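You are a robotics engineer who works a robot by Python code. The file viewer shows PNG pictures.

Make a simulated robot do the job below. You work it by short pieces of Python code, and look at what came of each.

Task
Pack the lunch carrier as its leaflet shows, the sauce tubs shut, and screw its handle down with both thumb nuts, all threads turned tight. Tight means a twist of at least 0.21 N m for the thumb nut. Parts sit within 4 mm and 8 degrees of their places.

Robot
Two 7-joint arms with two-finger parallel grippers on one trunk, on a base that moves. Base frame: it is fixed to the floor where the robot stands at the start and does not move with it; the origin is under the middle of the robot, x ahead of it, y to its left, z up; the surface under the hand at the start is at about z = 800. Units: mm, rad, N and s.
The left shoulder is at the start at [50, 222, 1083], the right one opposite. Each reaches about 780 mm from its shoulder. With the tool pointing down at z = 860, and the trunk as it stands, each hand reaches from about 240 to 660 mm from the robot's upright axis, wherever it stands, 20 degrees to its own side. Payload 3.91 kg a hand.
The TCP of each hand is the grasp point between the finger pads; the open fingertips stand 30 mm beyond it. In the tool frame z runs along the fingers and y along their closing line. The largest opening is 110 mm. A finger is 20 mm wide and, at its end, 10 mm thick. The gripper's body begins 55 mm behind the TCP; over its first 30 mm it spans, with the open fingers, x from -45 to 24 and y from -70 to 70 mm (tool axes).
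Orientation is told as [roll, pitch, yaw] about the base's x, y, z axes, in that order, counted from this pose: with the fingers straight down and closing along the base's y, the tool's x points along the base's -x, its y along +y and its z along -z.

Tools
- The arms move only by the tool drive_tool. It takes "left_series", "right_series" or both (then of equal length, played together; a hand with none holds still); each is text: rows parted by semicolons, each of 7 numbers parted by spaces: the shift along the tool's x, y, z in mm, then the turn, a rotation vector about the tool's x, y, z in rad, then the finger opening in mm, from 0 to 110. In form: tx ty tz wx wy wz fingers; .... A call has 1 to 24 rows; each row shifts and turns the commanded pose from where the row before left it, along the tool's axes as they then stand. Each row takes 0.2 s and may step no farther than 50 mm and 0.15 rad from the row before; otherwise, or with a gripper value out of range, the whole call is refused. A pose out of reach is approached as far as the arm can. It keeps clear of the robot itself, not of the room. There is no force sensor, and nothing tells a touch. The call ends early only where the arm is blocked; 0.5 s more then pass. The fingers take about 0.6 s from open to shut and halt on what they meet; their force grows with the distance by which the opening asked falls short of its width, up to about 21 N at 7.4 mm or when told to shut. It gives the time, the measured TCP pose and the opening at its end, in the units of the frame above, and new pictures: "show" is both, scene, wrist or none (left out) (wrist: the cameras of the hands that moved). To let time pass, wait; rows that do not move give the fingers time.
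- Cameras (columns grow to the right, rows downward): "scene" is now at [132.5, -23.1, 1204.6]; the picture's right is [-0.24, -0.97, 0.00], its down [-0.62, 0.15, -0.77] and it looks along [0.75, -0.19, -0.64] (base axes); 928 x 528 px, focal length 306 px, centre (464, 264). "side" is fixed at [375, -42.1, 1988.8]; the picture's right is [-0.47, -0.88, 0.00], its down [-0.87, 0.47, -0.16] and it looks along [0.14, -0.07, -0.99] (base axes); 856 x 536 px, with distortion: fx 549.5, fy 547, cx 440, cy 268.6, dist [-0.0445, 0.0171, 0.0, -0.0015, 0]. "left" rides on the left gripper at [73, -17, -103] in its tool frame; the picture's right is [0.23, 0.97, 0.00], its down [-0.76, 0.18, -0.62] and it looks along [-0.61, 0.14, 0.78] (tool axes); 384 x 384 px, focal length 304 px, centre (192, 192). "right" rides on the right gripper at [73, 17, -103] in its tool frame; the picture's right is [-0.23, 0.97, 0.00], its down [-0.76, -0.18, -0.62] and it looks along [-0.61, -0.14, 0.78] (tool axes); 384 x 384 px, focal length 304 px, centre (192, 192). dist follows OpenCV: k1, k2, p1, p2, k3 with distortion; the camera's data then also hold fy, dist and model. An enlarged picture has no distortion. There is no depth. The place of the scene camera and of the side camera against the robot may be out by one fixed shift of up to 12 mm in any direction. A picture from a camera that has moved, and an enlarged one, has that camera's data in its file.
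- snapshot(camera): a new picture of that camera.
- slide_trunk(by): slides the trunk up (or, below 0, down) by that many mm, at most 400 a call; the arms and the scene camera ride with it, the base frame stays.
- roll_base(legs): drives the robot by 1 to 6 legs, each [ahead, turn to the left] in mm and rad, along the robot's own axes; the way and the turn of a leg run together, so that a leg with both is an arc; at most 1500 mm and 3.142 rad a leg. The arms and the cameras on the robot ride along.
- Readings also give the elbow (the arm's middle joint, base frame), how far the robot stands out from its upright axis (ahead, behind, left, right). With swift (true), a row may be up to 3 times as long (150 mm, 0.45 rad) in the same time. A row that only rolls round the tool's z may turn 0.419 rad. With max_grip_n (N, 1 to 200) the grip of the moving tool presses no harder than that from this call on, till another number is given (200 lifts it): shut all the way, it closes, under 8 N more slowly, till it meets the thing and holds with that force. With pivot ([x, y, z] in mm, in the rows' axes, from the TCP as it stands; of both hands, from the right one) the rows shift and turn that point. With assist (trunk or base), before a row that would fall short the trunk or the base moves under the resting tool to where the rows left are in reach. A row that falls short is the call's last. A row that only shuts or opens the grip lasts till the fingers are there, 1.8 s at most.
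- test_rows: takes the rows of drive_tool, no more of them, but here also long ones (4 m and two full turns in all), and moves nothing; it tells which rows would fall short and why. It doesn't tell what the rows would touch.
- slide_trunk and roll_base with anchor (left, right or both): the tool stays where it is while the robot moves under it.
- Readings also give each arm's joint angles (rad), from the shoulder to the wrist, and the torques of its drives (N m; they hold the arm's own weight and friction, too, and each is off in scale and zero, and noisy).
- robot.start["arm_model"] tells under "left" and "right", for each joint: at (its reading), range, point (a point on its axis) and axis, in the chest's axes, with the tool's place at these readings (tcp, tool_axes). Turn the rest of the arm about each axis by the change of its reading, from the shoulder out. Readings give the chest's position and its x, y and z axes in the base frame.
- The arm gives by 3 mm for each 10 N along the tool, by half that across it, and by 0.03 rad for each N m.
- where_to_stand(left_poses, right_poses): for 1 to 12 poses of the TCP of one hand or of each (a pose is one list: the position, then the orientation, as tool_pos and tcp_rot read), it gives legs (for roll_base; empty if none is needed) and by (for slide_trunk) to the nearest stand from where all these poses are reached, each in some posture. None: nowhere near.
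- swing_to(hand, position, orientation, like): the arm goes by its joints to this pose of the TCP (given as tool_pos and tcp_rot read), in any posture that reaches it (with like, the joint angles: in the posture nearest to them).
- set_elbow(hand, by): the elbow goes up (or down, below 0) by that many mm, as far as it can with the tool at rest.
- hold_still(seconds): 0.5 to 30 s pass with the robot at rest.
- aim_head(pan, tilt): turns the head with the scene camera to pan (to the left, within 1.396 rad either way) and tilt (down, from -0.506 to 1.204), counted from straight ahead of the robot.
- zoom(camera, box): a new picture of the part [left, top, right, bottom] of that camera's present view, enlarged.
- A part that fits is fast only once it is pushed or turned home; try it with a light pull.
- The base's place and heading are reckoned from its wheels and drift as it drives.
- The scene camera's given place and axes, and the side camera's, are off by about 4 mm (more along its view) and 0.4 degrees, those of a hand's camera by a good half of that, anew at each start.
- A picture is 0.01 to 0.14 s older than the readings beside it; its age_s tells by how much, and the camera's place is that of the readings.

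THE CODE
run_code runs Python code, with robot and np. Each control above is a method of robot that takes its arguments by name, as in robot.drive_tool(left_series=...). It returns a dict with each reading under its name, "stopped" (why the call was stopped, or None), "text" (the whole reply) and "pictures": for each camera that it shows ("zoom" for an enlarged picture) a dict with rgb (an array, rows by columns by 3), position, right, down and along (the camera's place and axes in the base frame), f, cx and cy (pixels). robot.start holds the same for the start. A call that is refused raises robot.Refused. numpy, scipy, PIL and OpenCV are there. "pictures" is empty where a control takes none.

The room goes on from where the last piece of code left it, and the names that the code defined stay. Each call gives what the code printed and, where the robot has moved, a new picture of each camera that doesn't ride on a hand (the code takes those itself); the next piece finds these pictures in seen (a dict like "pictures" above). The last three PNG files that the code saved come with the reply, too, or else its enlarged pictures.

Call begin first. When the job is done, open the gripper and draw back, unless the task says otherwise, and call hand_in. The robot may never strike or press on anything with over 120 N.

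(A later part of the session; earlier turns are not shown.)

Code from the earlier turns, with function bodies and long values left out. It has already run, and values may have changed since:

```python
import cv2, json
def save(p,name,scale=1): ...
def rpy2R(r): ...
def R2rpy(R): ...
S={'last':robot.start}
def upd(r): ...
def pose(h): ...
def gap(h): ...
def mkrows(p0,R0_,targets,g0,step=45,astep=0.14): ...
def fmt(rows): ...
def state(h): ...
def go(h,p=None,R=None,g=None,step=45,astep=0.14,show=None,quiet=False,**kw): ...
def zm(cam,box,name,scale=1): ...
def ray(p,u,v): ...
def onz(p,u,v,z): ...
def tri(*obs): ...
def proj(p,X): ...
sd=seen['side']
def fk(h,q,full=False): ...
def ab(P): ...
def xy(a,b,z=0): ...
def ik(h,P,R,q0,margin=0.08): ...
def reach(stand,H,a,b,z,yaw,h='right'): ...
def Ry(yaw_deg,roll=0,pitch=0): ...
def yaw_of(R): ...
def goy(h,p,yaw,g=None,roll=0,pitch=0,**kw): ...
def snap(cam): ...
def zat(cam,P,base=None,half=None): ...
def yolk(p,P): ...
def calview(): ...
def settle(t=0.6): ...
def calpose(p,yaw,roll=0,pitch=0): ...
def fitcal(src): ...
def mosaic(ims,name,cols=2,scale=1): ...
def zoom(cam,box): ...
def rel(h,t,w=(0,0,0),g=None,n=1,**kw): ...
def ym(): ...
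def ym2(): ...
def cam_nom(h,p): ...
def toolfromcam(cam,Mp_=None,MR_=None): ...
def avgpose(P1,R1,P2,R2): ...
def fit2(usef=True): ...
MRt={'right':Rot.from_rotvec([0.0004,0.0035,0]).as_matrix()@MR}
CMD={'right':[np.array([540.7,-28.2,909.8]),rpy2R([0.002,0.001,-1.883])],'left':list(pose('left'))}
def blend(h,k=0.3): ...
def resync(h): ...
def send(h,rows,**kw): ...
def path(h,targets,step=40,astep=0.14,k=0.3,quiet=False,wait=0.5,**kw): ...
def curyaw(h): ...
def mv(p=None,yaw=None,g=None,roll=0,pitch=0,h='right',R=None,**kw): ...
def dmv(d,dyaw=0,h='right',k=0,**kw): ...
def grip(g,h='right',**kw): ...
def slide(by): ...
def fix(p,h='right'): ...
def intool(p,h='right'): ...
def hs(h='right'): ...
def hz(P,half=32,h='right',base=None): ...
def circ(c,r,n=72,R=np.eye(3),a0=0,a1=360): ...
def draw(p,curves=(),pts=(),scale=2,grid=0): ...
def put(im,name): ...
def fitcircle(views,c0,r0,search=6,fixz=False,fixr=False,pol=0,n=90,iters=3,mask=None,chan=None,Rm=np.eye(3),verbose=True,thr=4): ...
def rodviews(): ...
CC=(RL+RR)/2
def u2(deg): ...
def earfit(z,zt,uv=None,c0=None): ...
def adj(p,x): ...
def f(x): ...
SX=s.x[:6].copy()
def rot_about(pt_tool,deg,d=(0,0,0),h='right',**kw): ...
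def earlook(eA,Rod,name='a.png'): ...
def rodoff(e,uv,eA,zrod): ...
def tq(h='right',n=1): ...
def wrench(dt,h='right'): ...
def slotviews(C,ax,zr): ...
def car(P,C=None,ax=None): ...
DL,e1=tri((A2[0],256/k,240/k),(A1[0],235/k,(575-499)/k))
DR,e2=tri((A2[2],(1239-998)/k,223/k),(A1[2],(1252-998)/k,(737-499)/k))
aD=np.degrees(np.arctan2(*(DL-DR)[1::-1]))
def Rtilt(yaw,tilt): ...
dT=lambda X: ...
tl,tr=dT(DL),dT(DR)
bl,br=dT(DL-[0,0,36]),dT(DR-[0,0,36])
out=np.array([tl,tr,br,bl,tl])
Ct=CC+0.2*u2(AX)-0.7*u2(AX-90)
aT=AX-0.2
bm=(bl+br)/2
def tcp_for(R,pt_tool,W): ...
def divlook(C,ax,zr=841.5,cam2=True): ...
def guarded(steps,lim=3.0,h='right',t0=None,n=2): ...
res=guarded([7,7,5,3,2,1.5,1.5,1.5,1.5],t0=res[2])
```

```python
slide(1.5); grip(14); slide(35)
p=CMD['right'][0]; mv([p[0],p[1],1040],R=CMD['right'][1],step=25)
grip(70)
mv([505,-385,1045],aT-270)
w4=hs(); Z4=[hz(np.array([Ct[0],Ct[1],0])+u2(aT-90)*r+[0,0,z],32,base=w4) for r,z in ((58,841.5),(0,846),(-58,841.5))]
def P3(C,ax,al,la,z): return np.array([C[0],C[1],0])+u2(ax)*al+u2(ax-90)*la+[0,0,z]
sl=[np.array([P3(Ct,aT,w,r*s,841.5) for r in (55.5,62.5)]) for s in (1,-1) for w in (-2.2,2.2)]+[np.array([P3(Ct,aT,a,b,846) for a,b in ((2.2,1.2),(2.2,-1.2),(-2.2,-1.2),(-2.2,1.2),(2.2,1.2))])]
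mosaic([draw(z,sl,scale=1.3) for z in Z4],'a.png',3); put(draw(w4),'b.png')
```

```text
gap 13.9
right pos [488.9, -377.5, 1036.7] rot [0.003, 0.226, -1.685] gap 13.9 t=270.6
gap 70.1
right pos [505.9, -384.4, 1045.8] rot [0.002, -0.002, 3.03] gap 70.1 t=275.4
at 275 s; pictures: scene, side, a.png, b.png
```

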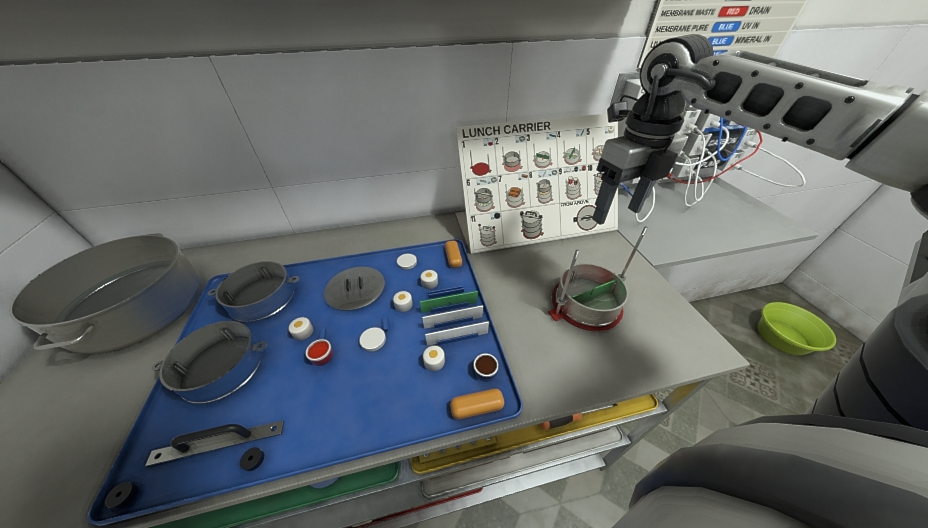

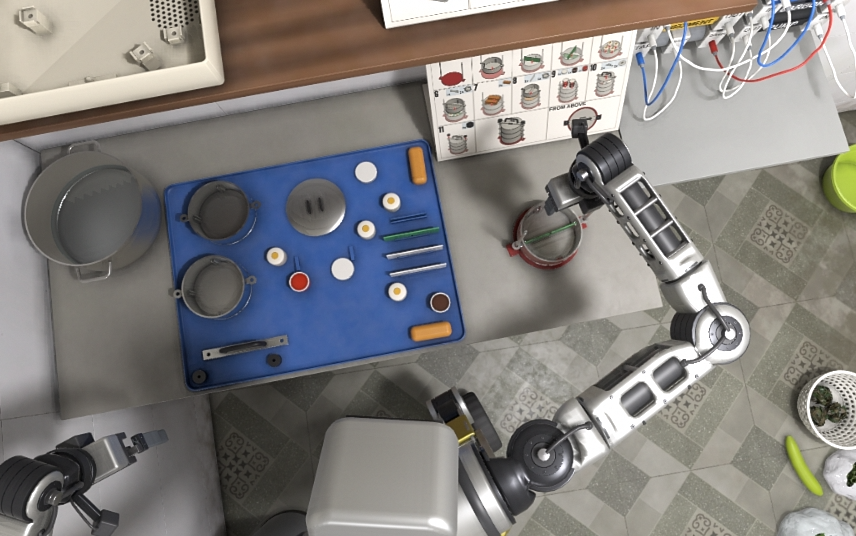

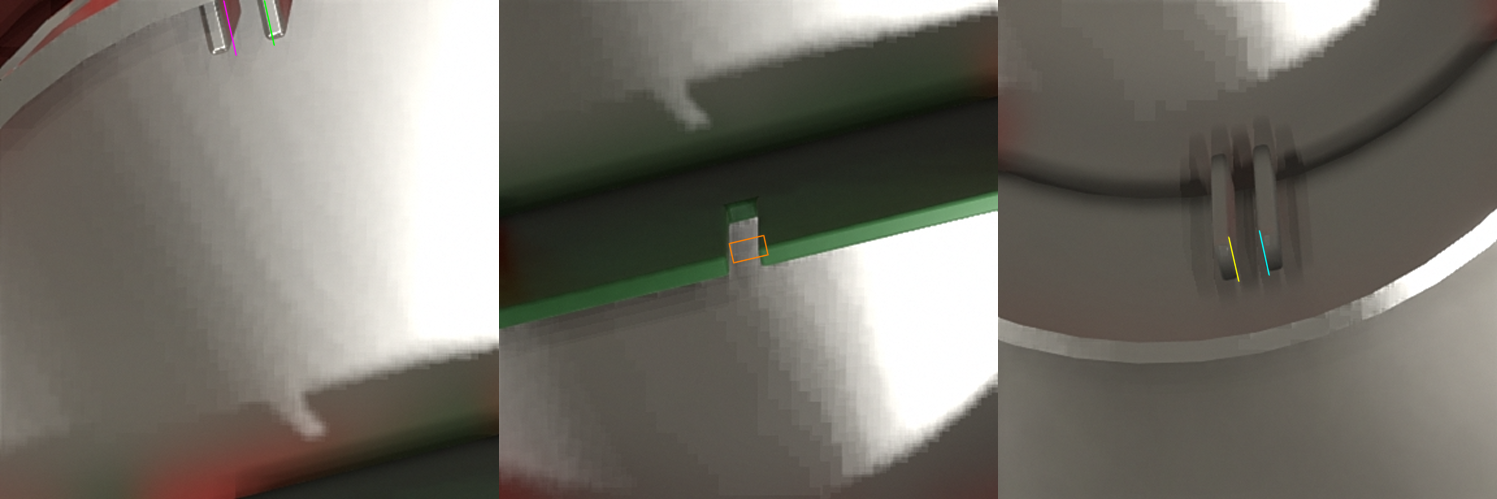

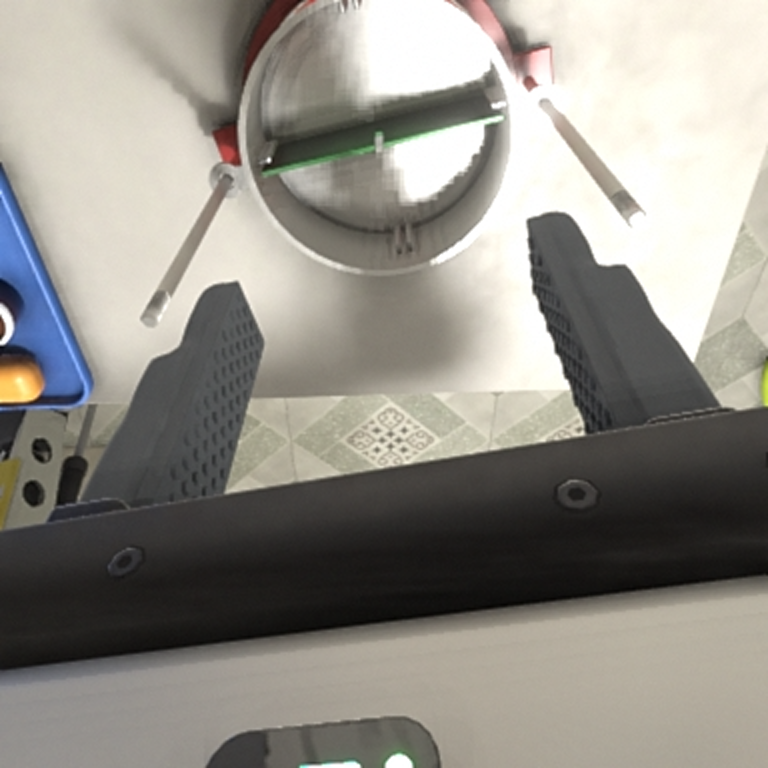

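```python
print(car(onz(Z4[1],(745-499)/1.3,264/1.3,846),Ct,aT).tolist())
nD=u2(aD-90)
DL2,DR2=DL-40*nD,DR-40*nD; DM2=(DL2+DR2)/2
mv([560,-220,1060],-150)
mv(DM2+u2(aD)*25-nD*17+[0,0,115],aD-180)
def divends(L,R_):
    d=hs(); A=[hz(P,32,base=d) for P in (L,R_)]
    mosaic([draw(z,pts=[L,R_],scale=2) for z in A],'a.png',2); return A
A=divends(DL2,DR2)
```

```text
[0.85, -1.66, 846.0]
right pos [560.5, -220.7, 1059.6] rot [0.004, -0.001, -2.622] gap 70.1 t=277.4
right pos [622.2, -85.6, 954.7] rot [0.0, -0.001, -1.877] gap 70.1 t=279.6
at 280 s; pictures: scene, side, a.png
```

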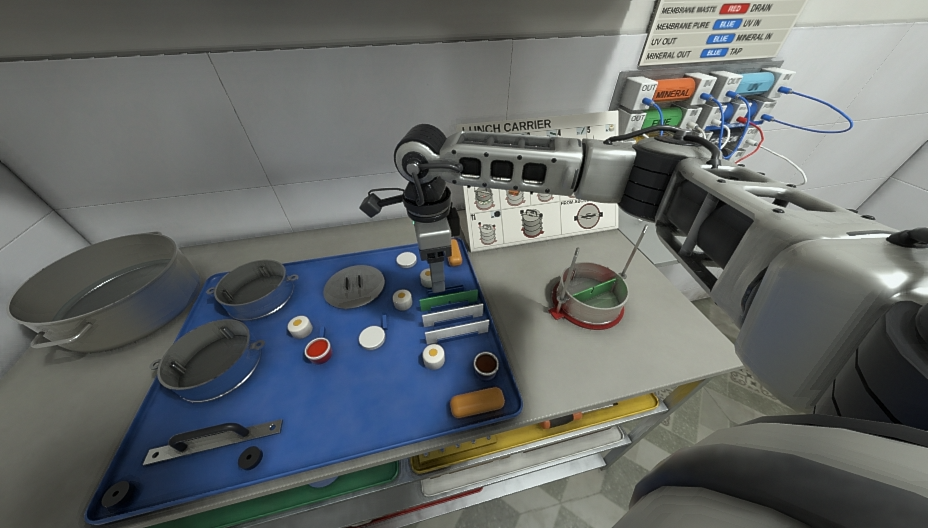

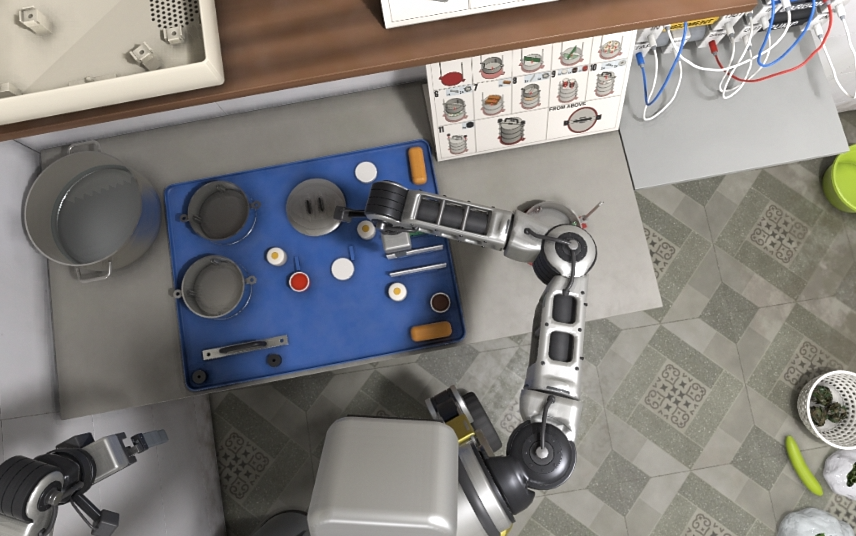

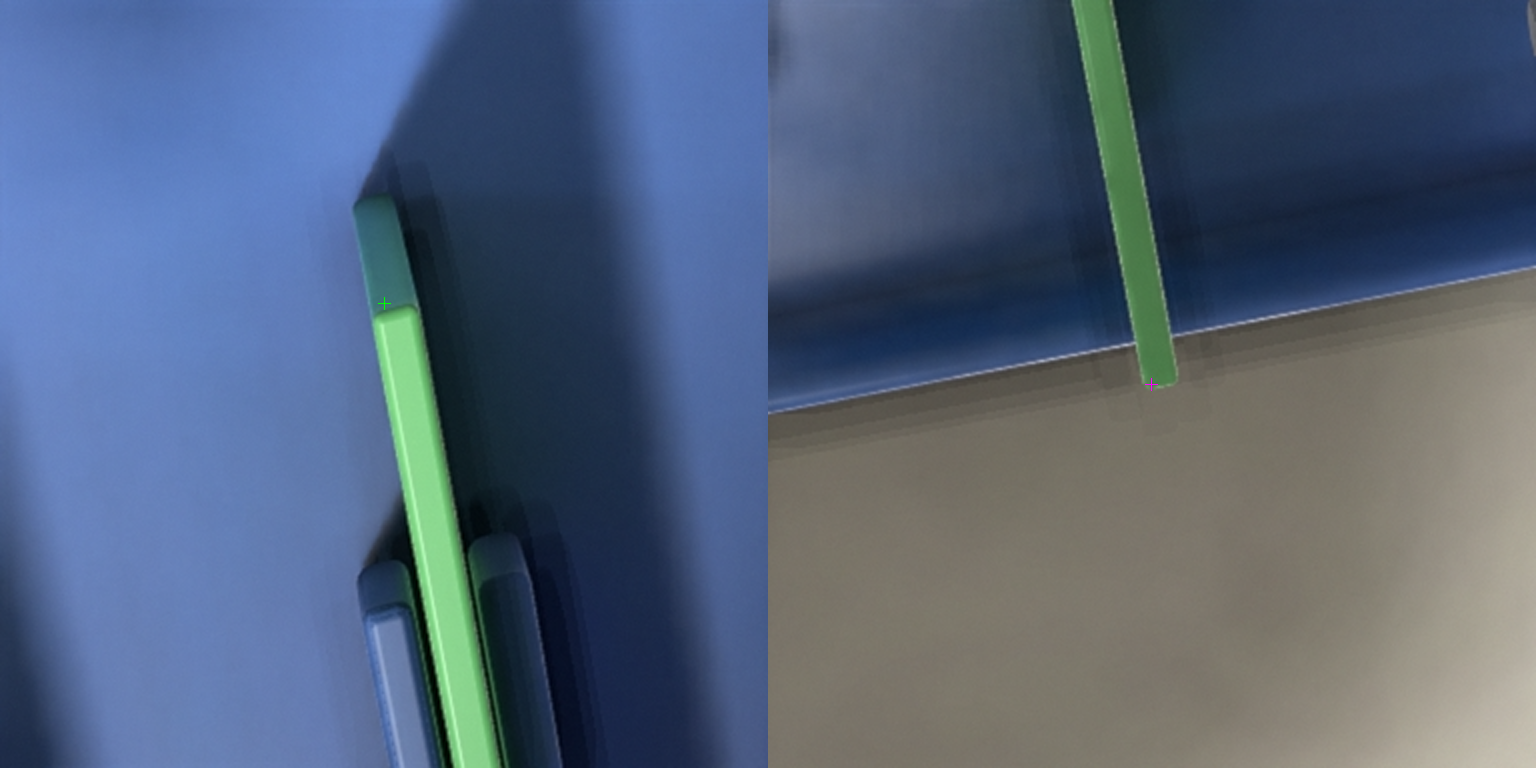

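```python
DL2=onz(A[0],396/2,310/2,837.8); DR2=onz(A[1],(1161-768)/2,385/2,837.8); DM2=(DL2+DR2)/2; aD2=np.degrees(np.arctan2(*(DL2-DR2)[1::-1])); print(DL2,DR2,np.linalg.norm(DL2-DR2),aD2)
def pickdiv(L,R_,shift,tilt,flip=False,H=36):
    global tl,tr,bl,br,out,bm
    M=(L+R_)/2; a=np.degrees(np.arctan2(*(L-R_)[1::-1])); Rg=Rtilt(a-180,tilt); g=M+u2(a)*shift
    zg=M[2]-16+30*np.cos(np.radians(tilt))
    mv([g[0],g[1],900],R=Rg,g=14); mv([g[0],g[1],873],R=Rg,step=15); mv([g[0],g[1],zg],R=Rg,step=10)
    grip(7); grip(0)
    v=hs(); P0,R0g=v['P'],v['R']; print('grip at',P0-M)
    slide(14); dmv([0,0,50],step=20)
    dT=lambda X: (R0g.T@(np.array(X)-P0))*[1,0,1]
    tl,tr=dT(L),dT(R_); bl,br=dT(L-[0,0,H]),dT(R_-[0,0,H]); out=np.array([tl,tr,br,bl,tl]); bm=(bl+br)/2
    v=hs(); a1=intool(hz(v['P']+v['R']@(tl+bl)/2,32,base=v))
    sz=adj(zat('scene',v['P']-[0,0,30]),SX)
    mosaic([draw(a1,[out],scale=1.375),draw(sz,[v['P']+out@v['R'].T],scale=1)[:,200:728]],'a.png')
    return a1
a1=pickdiv(DL2,DR2,16,13)
```

```text
[649.4 -59.2 837.8] [ 613.3 -174.3  837.8] 120.69392545526807 72.6164937816823
right pos [636.1, -100.4, 899.1] rot [-0.001, 0.227, -1.876] gap 13.7 t=281.6
right pos [634.2, -101.6, 872.2] rot [-0.001, 0.227, -1.876] gap 13.7 t=283.1
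right pos [637.3, -102.7, 850.7] rot [-0.001, 0.227, -1.876] gap 13.7 t=284.5
gap 7.1
gap 1.6
grip at [ 5.  14.4 12.8]
right pos [636.6, -100.0, 914.3] rot [0.001, 0.226, -1.872] gap 1.6 t=289.8
at 290 s; pictures: scene, side, a.png
```

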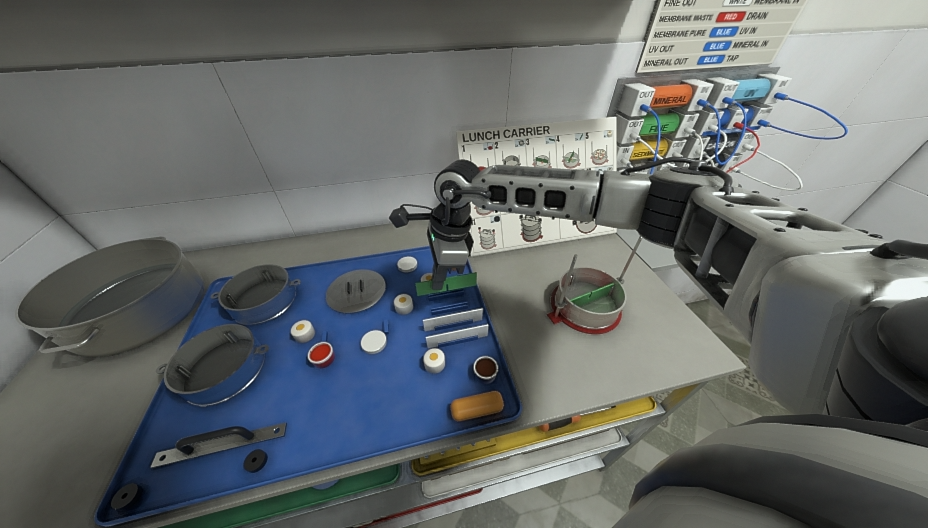

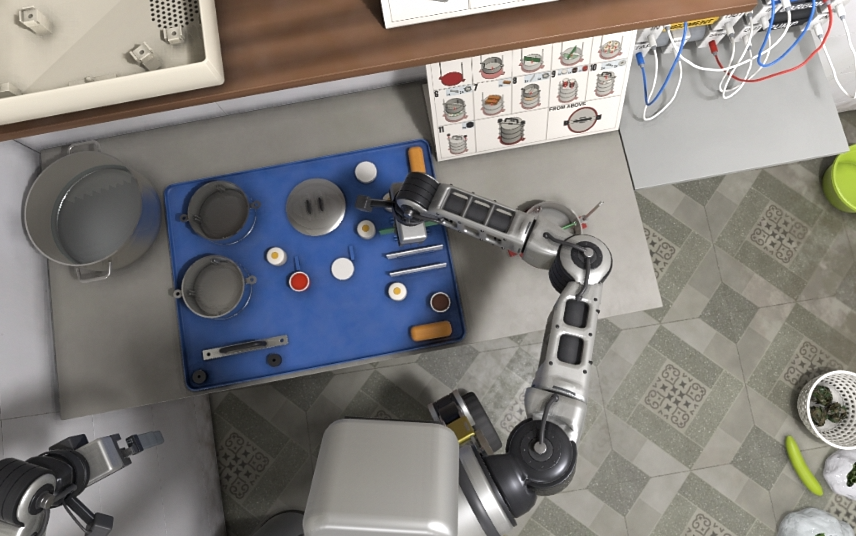

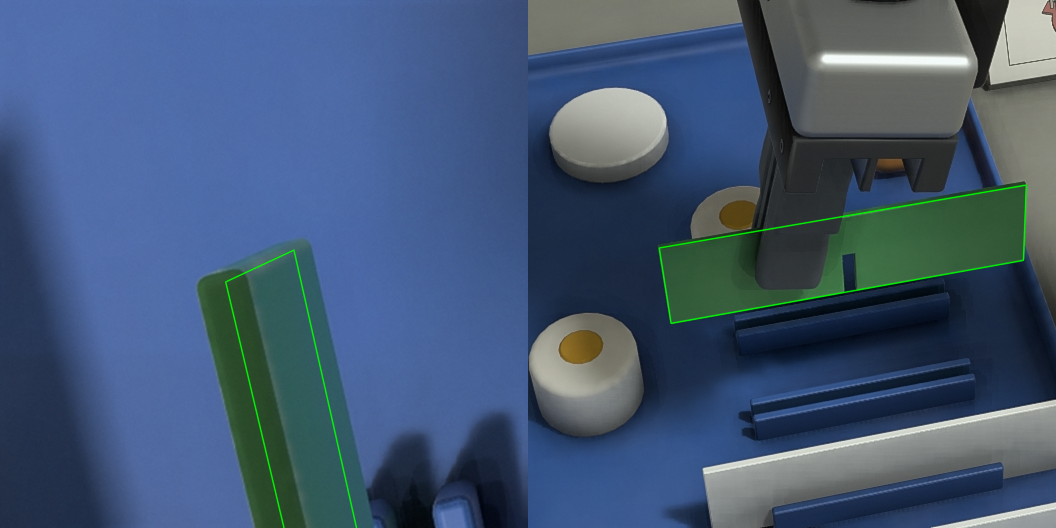

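```python
out=out+np.array([0.4,0,0]); bm=bm+[0.4,0,0]
aX=aT-90+0.2
Rp=Rtilt(aX-180,13)
C2=P3(Ct,aT,0.4,-0.6,0)
T1=tcp_for(Rp,bm,[C2[0],C2[1],850]); print(T1)
mv([610,-120,1060],R=CMD['right'][1],step=35)
mv([T1[0],T1[1],1060],R=Rp,step=35)
mv([T1[0],T1[1],960],R=Rp,step=20)
mv(T1,R=Rp,step=15)
def divlook2(C,ax,zr=841.5):
    v=hs(); Wd=v['P']+out@v['R'].T
    a1=hz(Wd[3],32,base=v)
    e0=Wd[3].copy(); e0[2]=zr; ux=(Wd[3]-Wd[2]); ux[2]=0; ux/=np.linalg.norm(ux); uy=np.cross(ux,[0,0,1])
    sl=[np.array([e0+ux*r+uy*w for r in (-4.5,2.3)]) for w in (-2.35,2.35)]
    im1=draw(a1,[Wd]+sl); M=(Wd[2]+Wd[3])/2
    sz=adj(zat('scene',M),SX); u,v_=proj(sz,M)[0].astype(int)
    im2=cv2.resize(sz['rgb'][max(v_-128,0):v_+128,max(u-128,0):u+128],None,fx=3,fy=3,interpolation=cv2.INTER_CUBIC)
    mosaic([im1,im2],'a.png')
    print('ends',car(Wd[3],C,ax).tolist(),car(Wd[2],C,ax).tolist()); return a1,sz
a1,sz=divlook2(Ct,aT)
```

```text
[ 504.6 -378.1  898.7]
right pos [611.0, -119.7, 1058.6] rot [0.001, 0.226, -1.872] gap 1.6 t=291.7
right pos [506.1, -381.5, 1057.8] rot [0.003, 0.227, 3.032] gap 1.6 t=294.7
right pos [505.4, -379.4, 959.6] rot [-0.006, 0.229, 3.031] gap 1.6 t=296.9
right pos [501.5, -378.5, 897.3] rot [-0.006, 0.229, 3.031] gap 1.6 t=298.9
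ends [0.21, 57.95, 849.02] [-0.79, -62.74, 848.61]
at 299 s; pictures: scene, side, a.png
```

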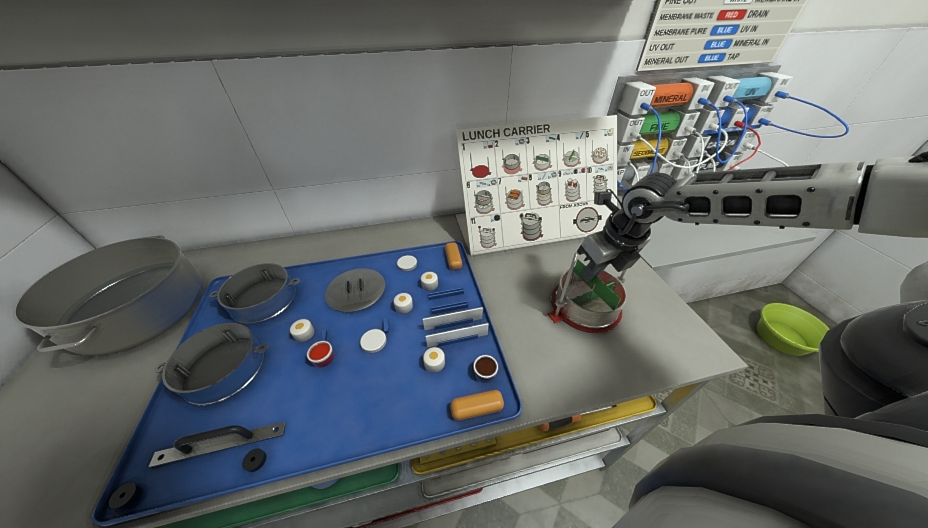

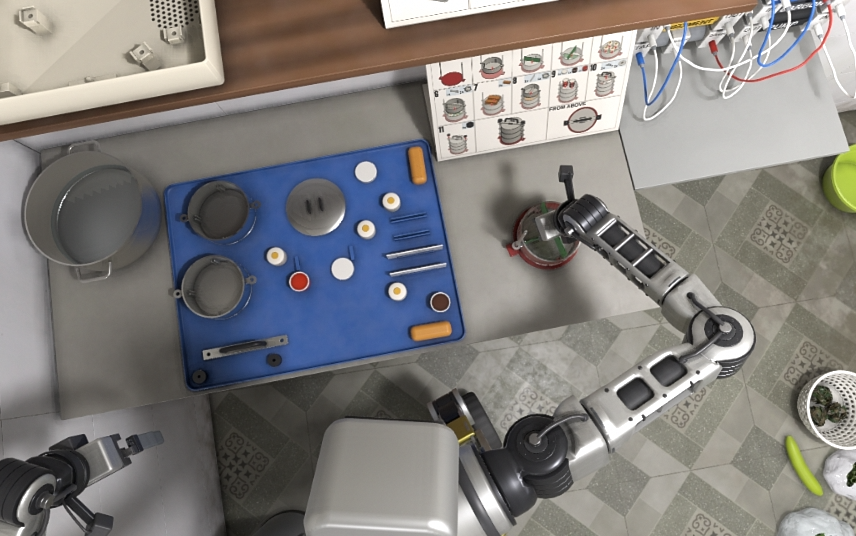

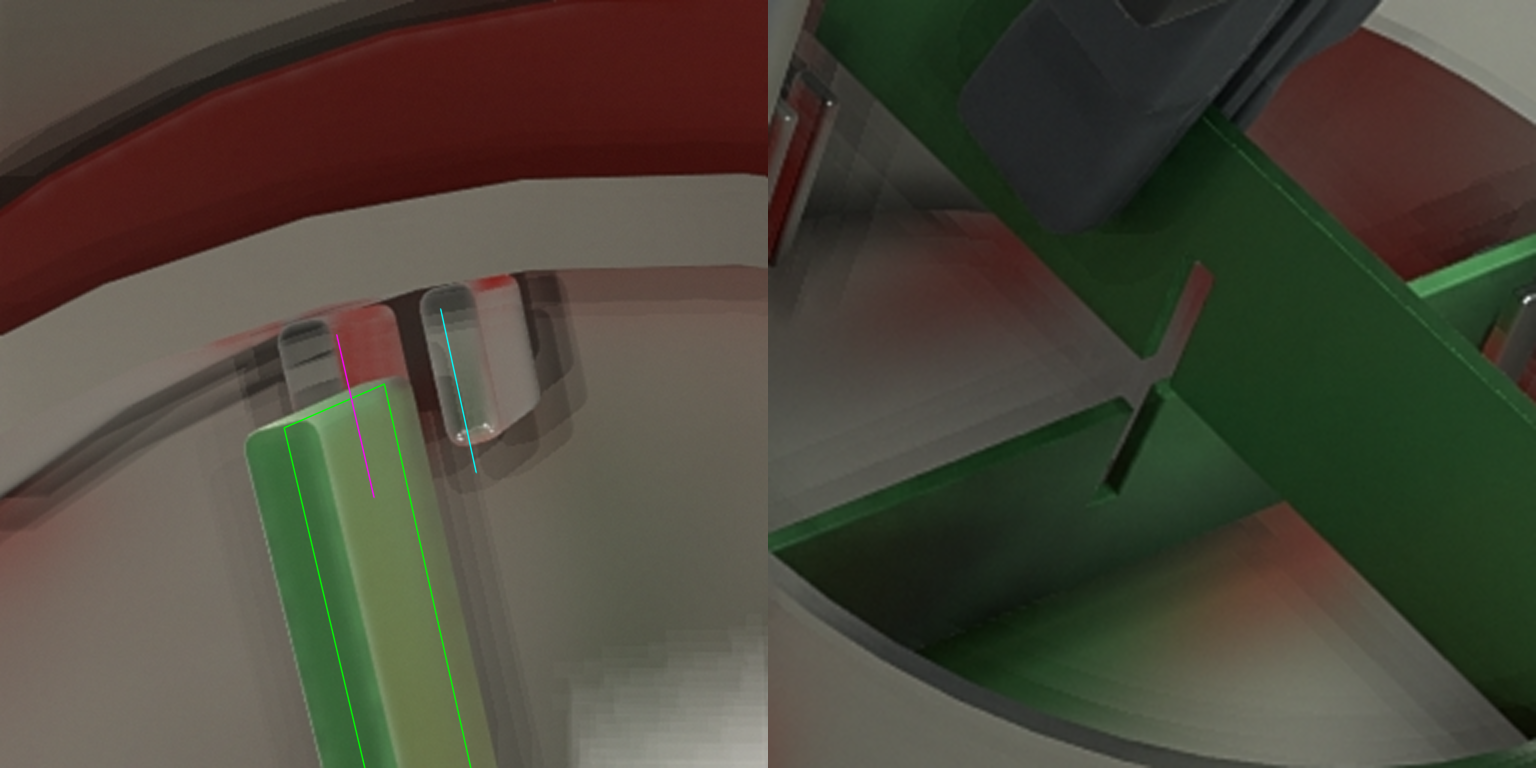

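```python
rot_about(bm,-0.25,0.7*u2(aT)+0.9*u2(aT-90)+[0,0,-3.5])
a1,sz=divlook2(Ct,aT)
```

```text
right pos [505.5, -377.8, 895.0] rot [-0.006, 0.231, 3.021] gap 1.6 t=299.8
ends [1.39, 61.75, 847.28] [1.51, -58.95, 846.71]
at 300 s; pictures: scene, side, a.png
```

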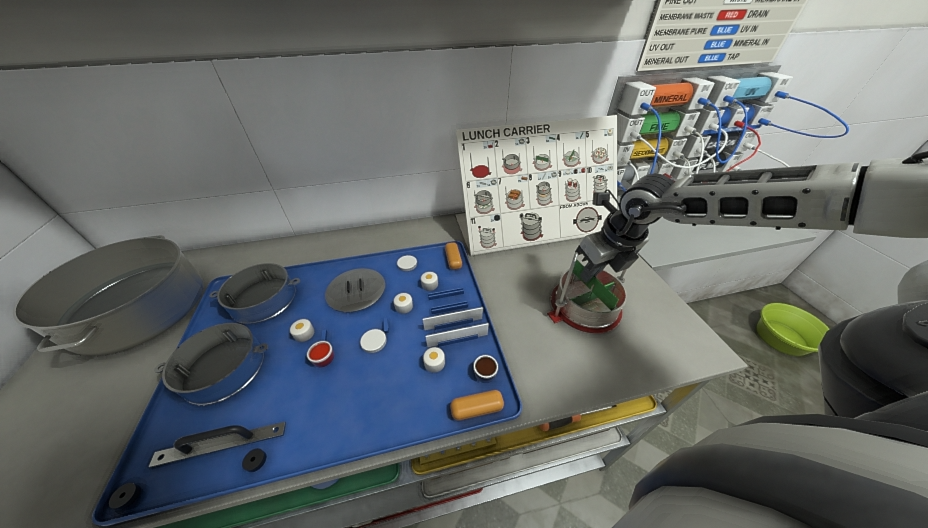

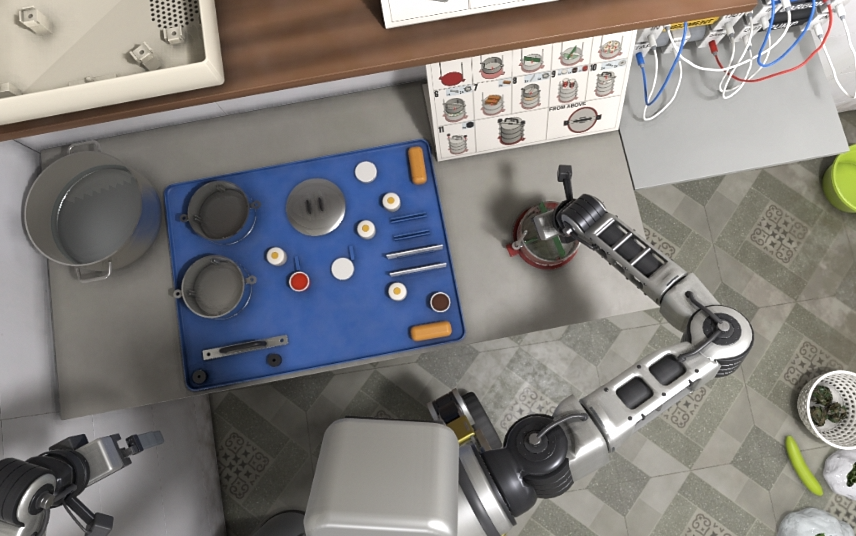

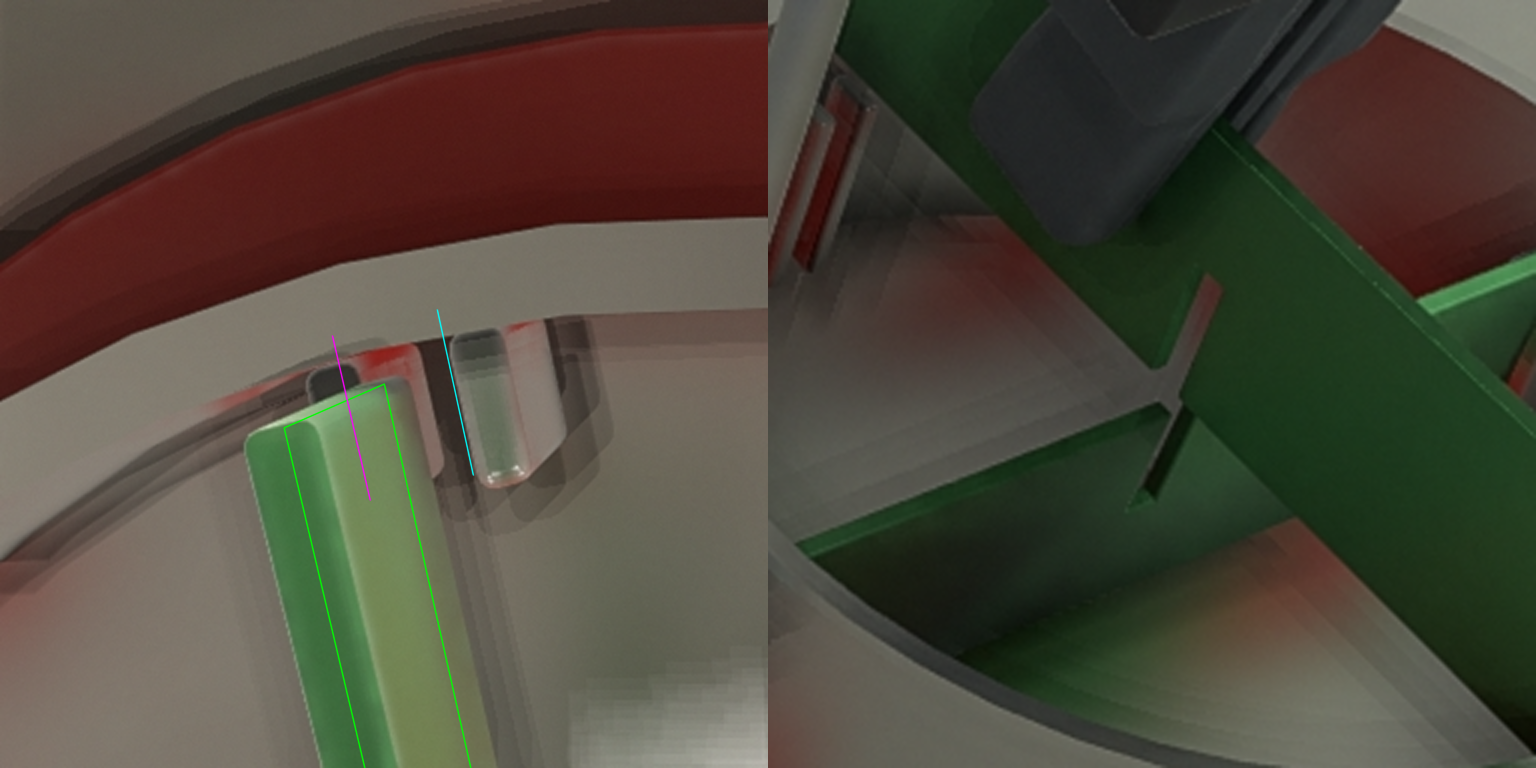

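```python
dmv(-0.5*u2(aT)-0.7*u2(aT-90))
a1,sz=divlook2(Ct,aT)
```

```text
right pos [504.6, -376.9, 895.9] rot [-0.006, 0.231, 3.021] gap 1.6 t=300.8
ends [1.46, 59.95, 847.18] [1.5, -60.75, 846.66]
at 301 s; pictures: scene, side, a.png
```

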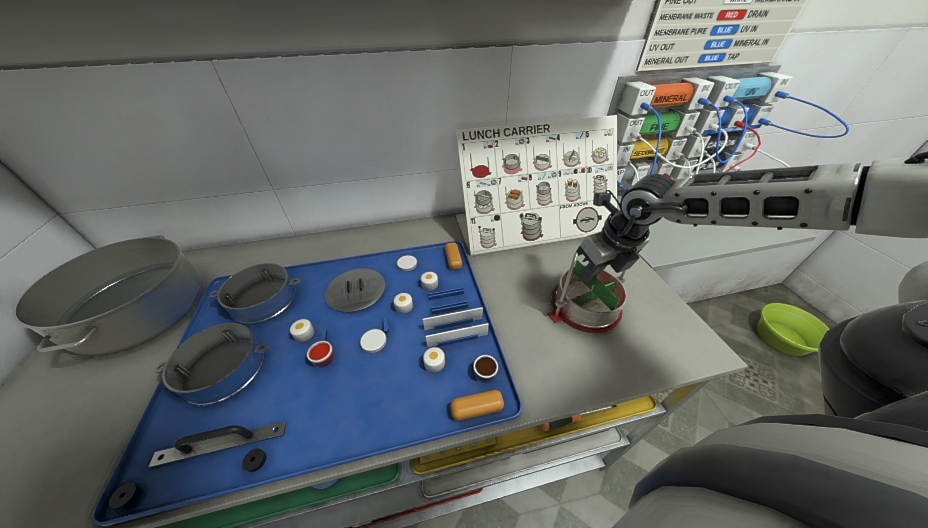

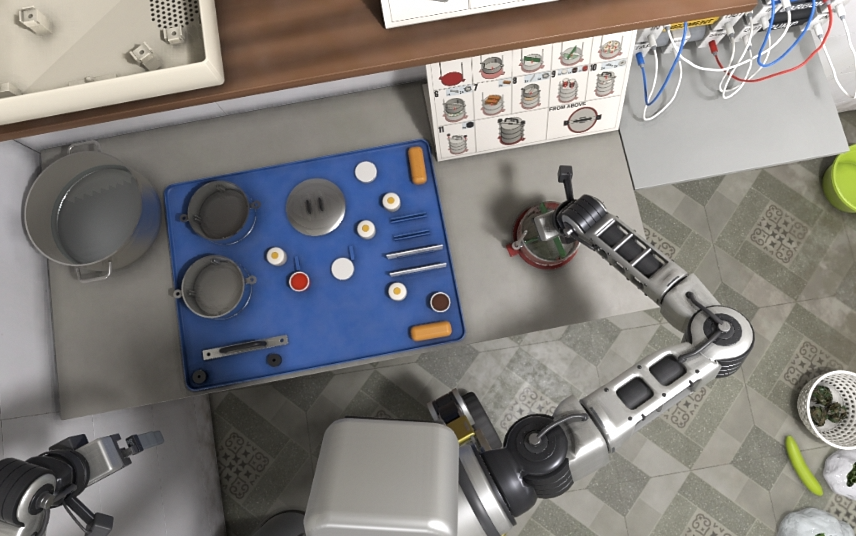

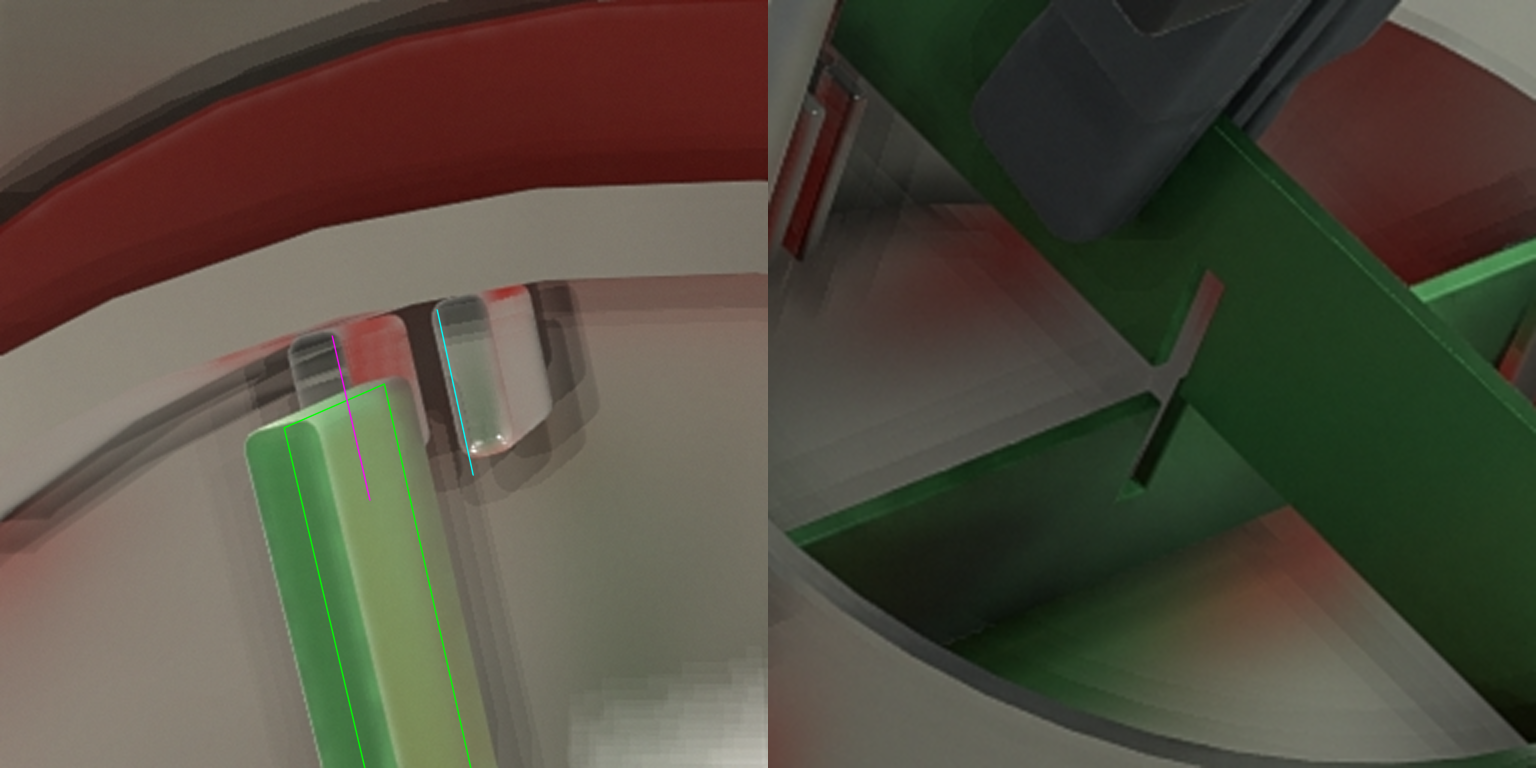

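```python
res=guarded([4,1.5,1.5,2,4,4,2,2,2])
a1,sz=divlook2(Ct,aT)
```

```text
down 4.0 z 888.9 F [-0.6 -0.   1. ]
  down 5.5 z 890.1 F [-0.3  0.5  0.4]
  down 7.0 z 886.8 F [-0.6 -0.1  0.8]
  down 9.0 z 886.1 F [ 0.5  0.1 -0.8]
  down 13.0 z 881.8 F [-0.1 -0.5  0.3]
  down 17.0 z 876.9 F [-0.  -0.1  0.3]
  down 19.0 z 875.3 F [0.1 0.2 0.1]
  down 21.0 z 873.4 F [-0.2  0.   0.6]
  down 23.0 z 870.6 F [ 0.4  0.1 -0.1]
ends [0.9, 60.24, 822.63] [0.94, -60.46, 822.13]
at 318 s; pictures: scene, side, a.png
```

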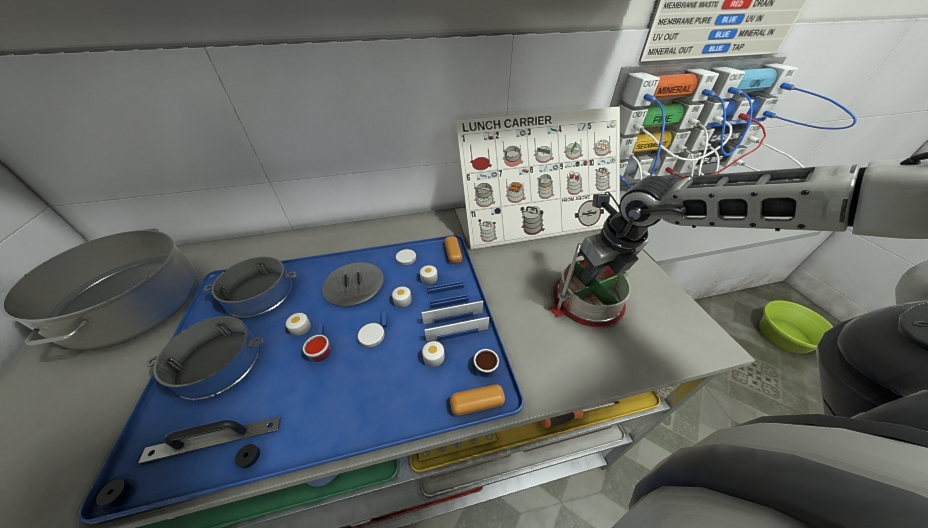

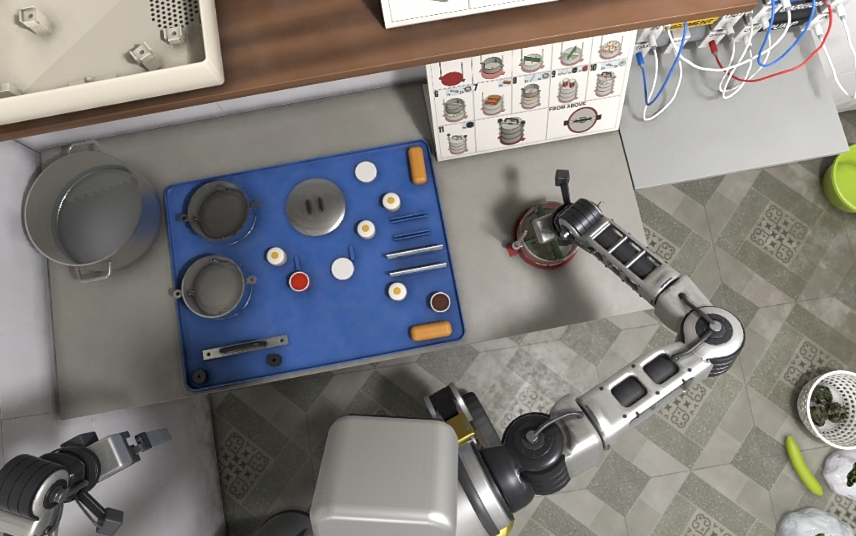

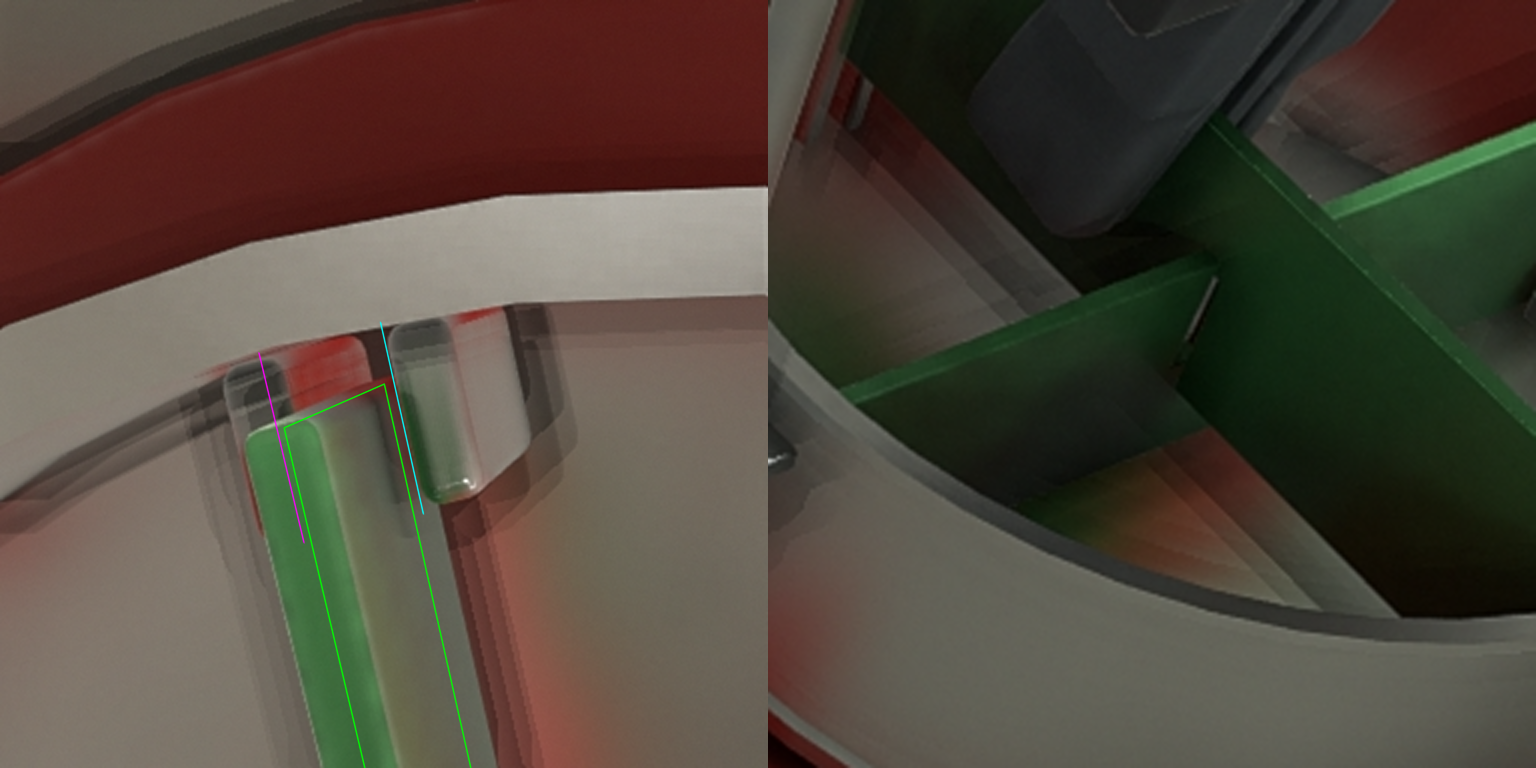

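```python
res=guarded([6,4,1.5,1.5,1.5,1.5],t0=res[2])
if res[1]:
    slide(1.5); grip(12); slide(25)
    p=CMD['right'][0]; mv([p[0],p[1],1040],R=CMD['right'][1],step=25)
    grip(70); mv([520,-385,1045],aT-270)
    w5=hs(); z5=hz(Ct*[1,1,0]+[0,0,840],80,base=w5); put(draw(z5),'a.png')
```

```text
down 6.0 z 866.4 F [-0.6  0.2  1.2]
  down 10.0 z 862.2 F [-0.2  0.2  0.6]
  down 11.5 z 860.4 F [-0.2  0.3  0.2]
  down 13.0 z 857.9 F [-0.3  0.2  0.8]
  down 14.5 z 858.9 F [-0.7  0.4  1.7]
  down 16.0 z 858.8 F [ 0. -0.  4.]
gap 11.9
right pos [504.6, -377.6, 1036.5] rot [-0.005, 0.227, 3.022] gap 11.9 t=334.4
gap 69.7
right pos [521.9, -382.6, 1043.2] rot [0.003, 0.002, 3.021] gap 69.7 t=337.0
at 337 s; pictures: scene, side, a.png
```

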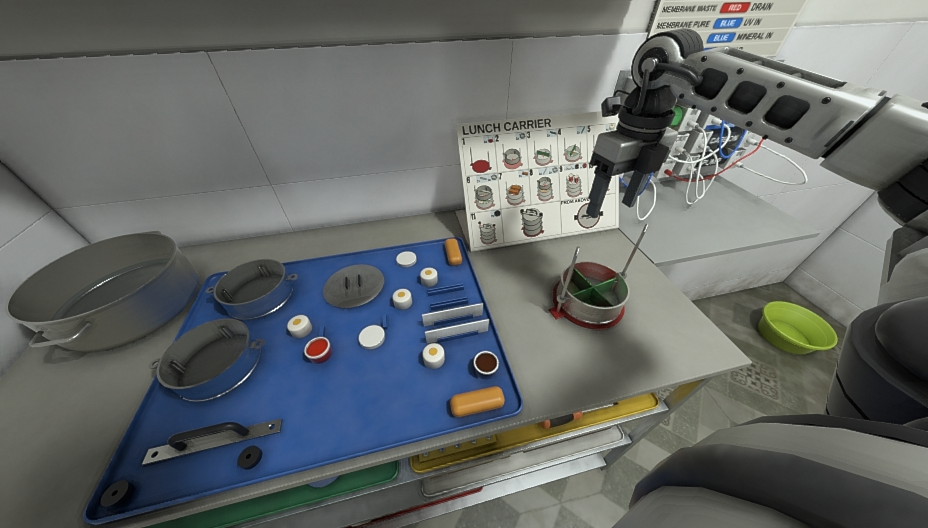

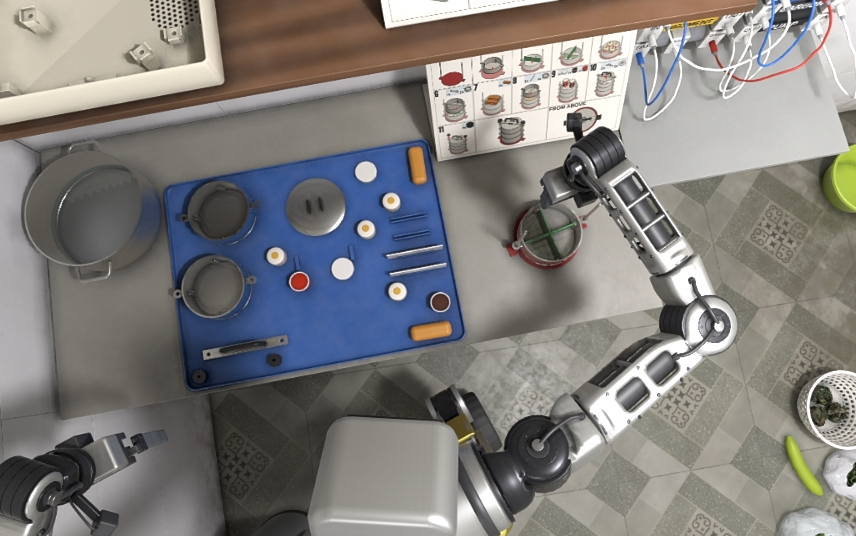

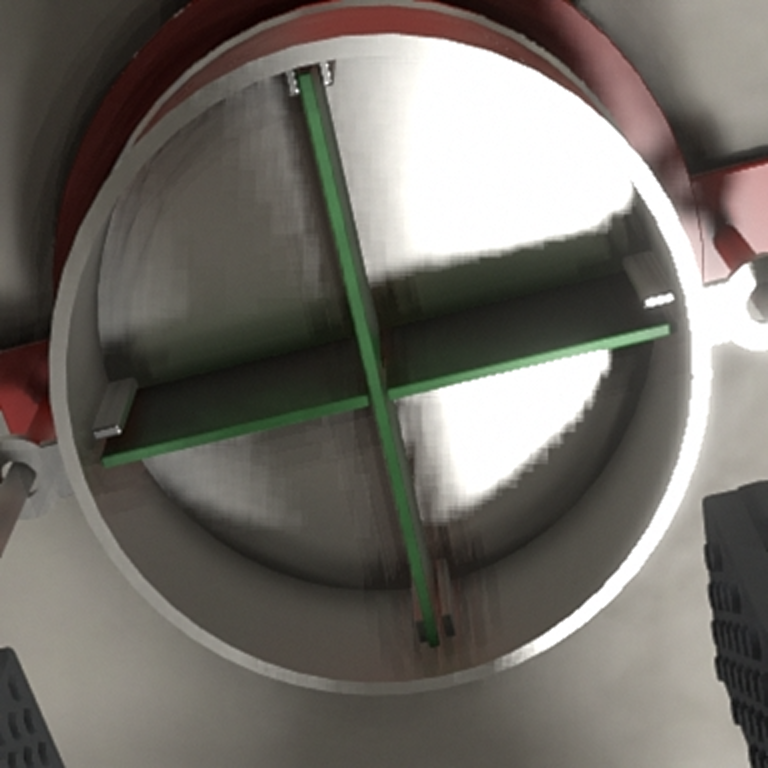

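```python
mv([480,-330,1080],-60)
sb=adj(snap('scene'),SX)
c_bl,_=tri((sb,470,250),(sd,439,160)); c_br,_=tri((sb,618,229),(sd,618,130))
print(c_bl,c_br,ab(c_bl),ab(c_br))
Rl=Rtilt(-18,-42); print(Rl@MRt['right'][:,2])
mv(xy(590,-150,1075),R=Rl)
lv=hs(); put(draw(lv),'a.png')
```

```text
right pos [479.8, -331.3, 1079.7] rot [0.004, -0.003, -1.052] gap 69.7 t=341.2
[ 760.8 -247.3  805.3] [ 630.7 -646.   802.9] [800.   -0.1 805.3] [ 799.4 -419.5  802.9]
[ 0.9 -0.4 -0.2]
right pos [514.3, -325.6, 1074.7] rot [-0.004, -0.726, -0.311] gap 69.7 t=343.7
at 344 s; pictures: scene, side, a.png
```

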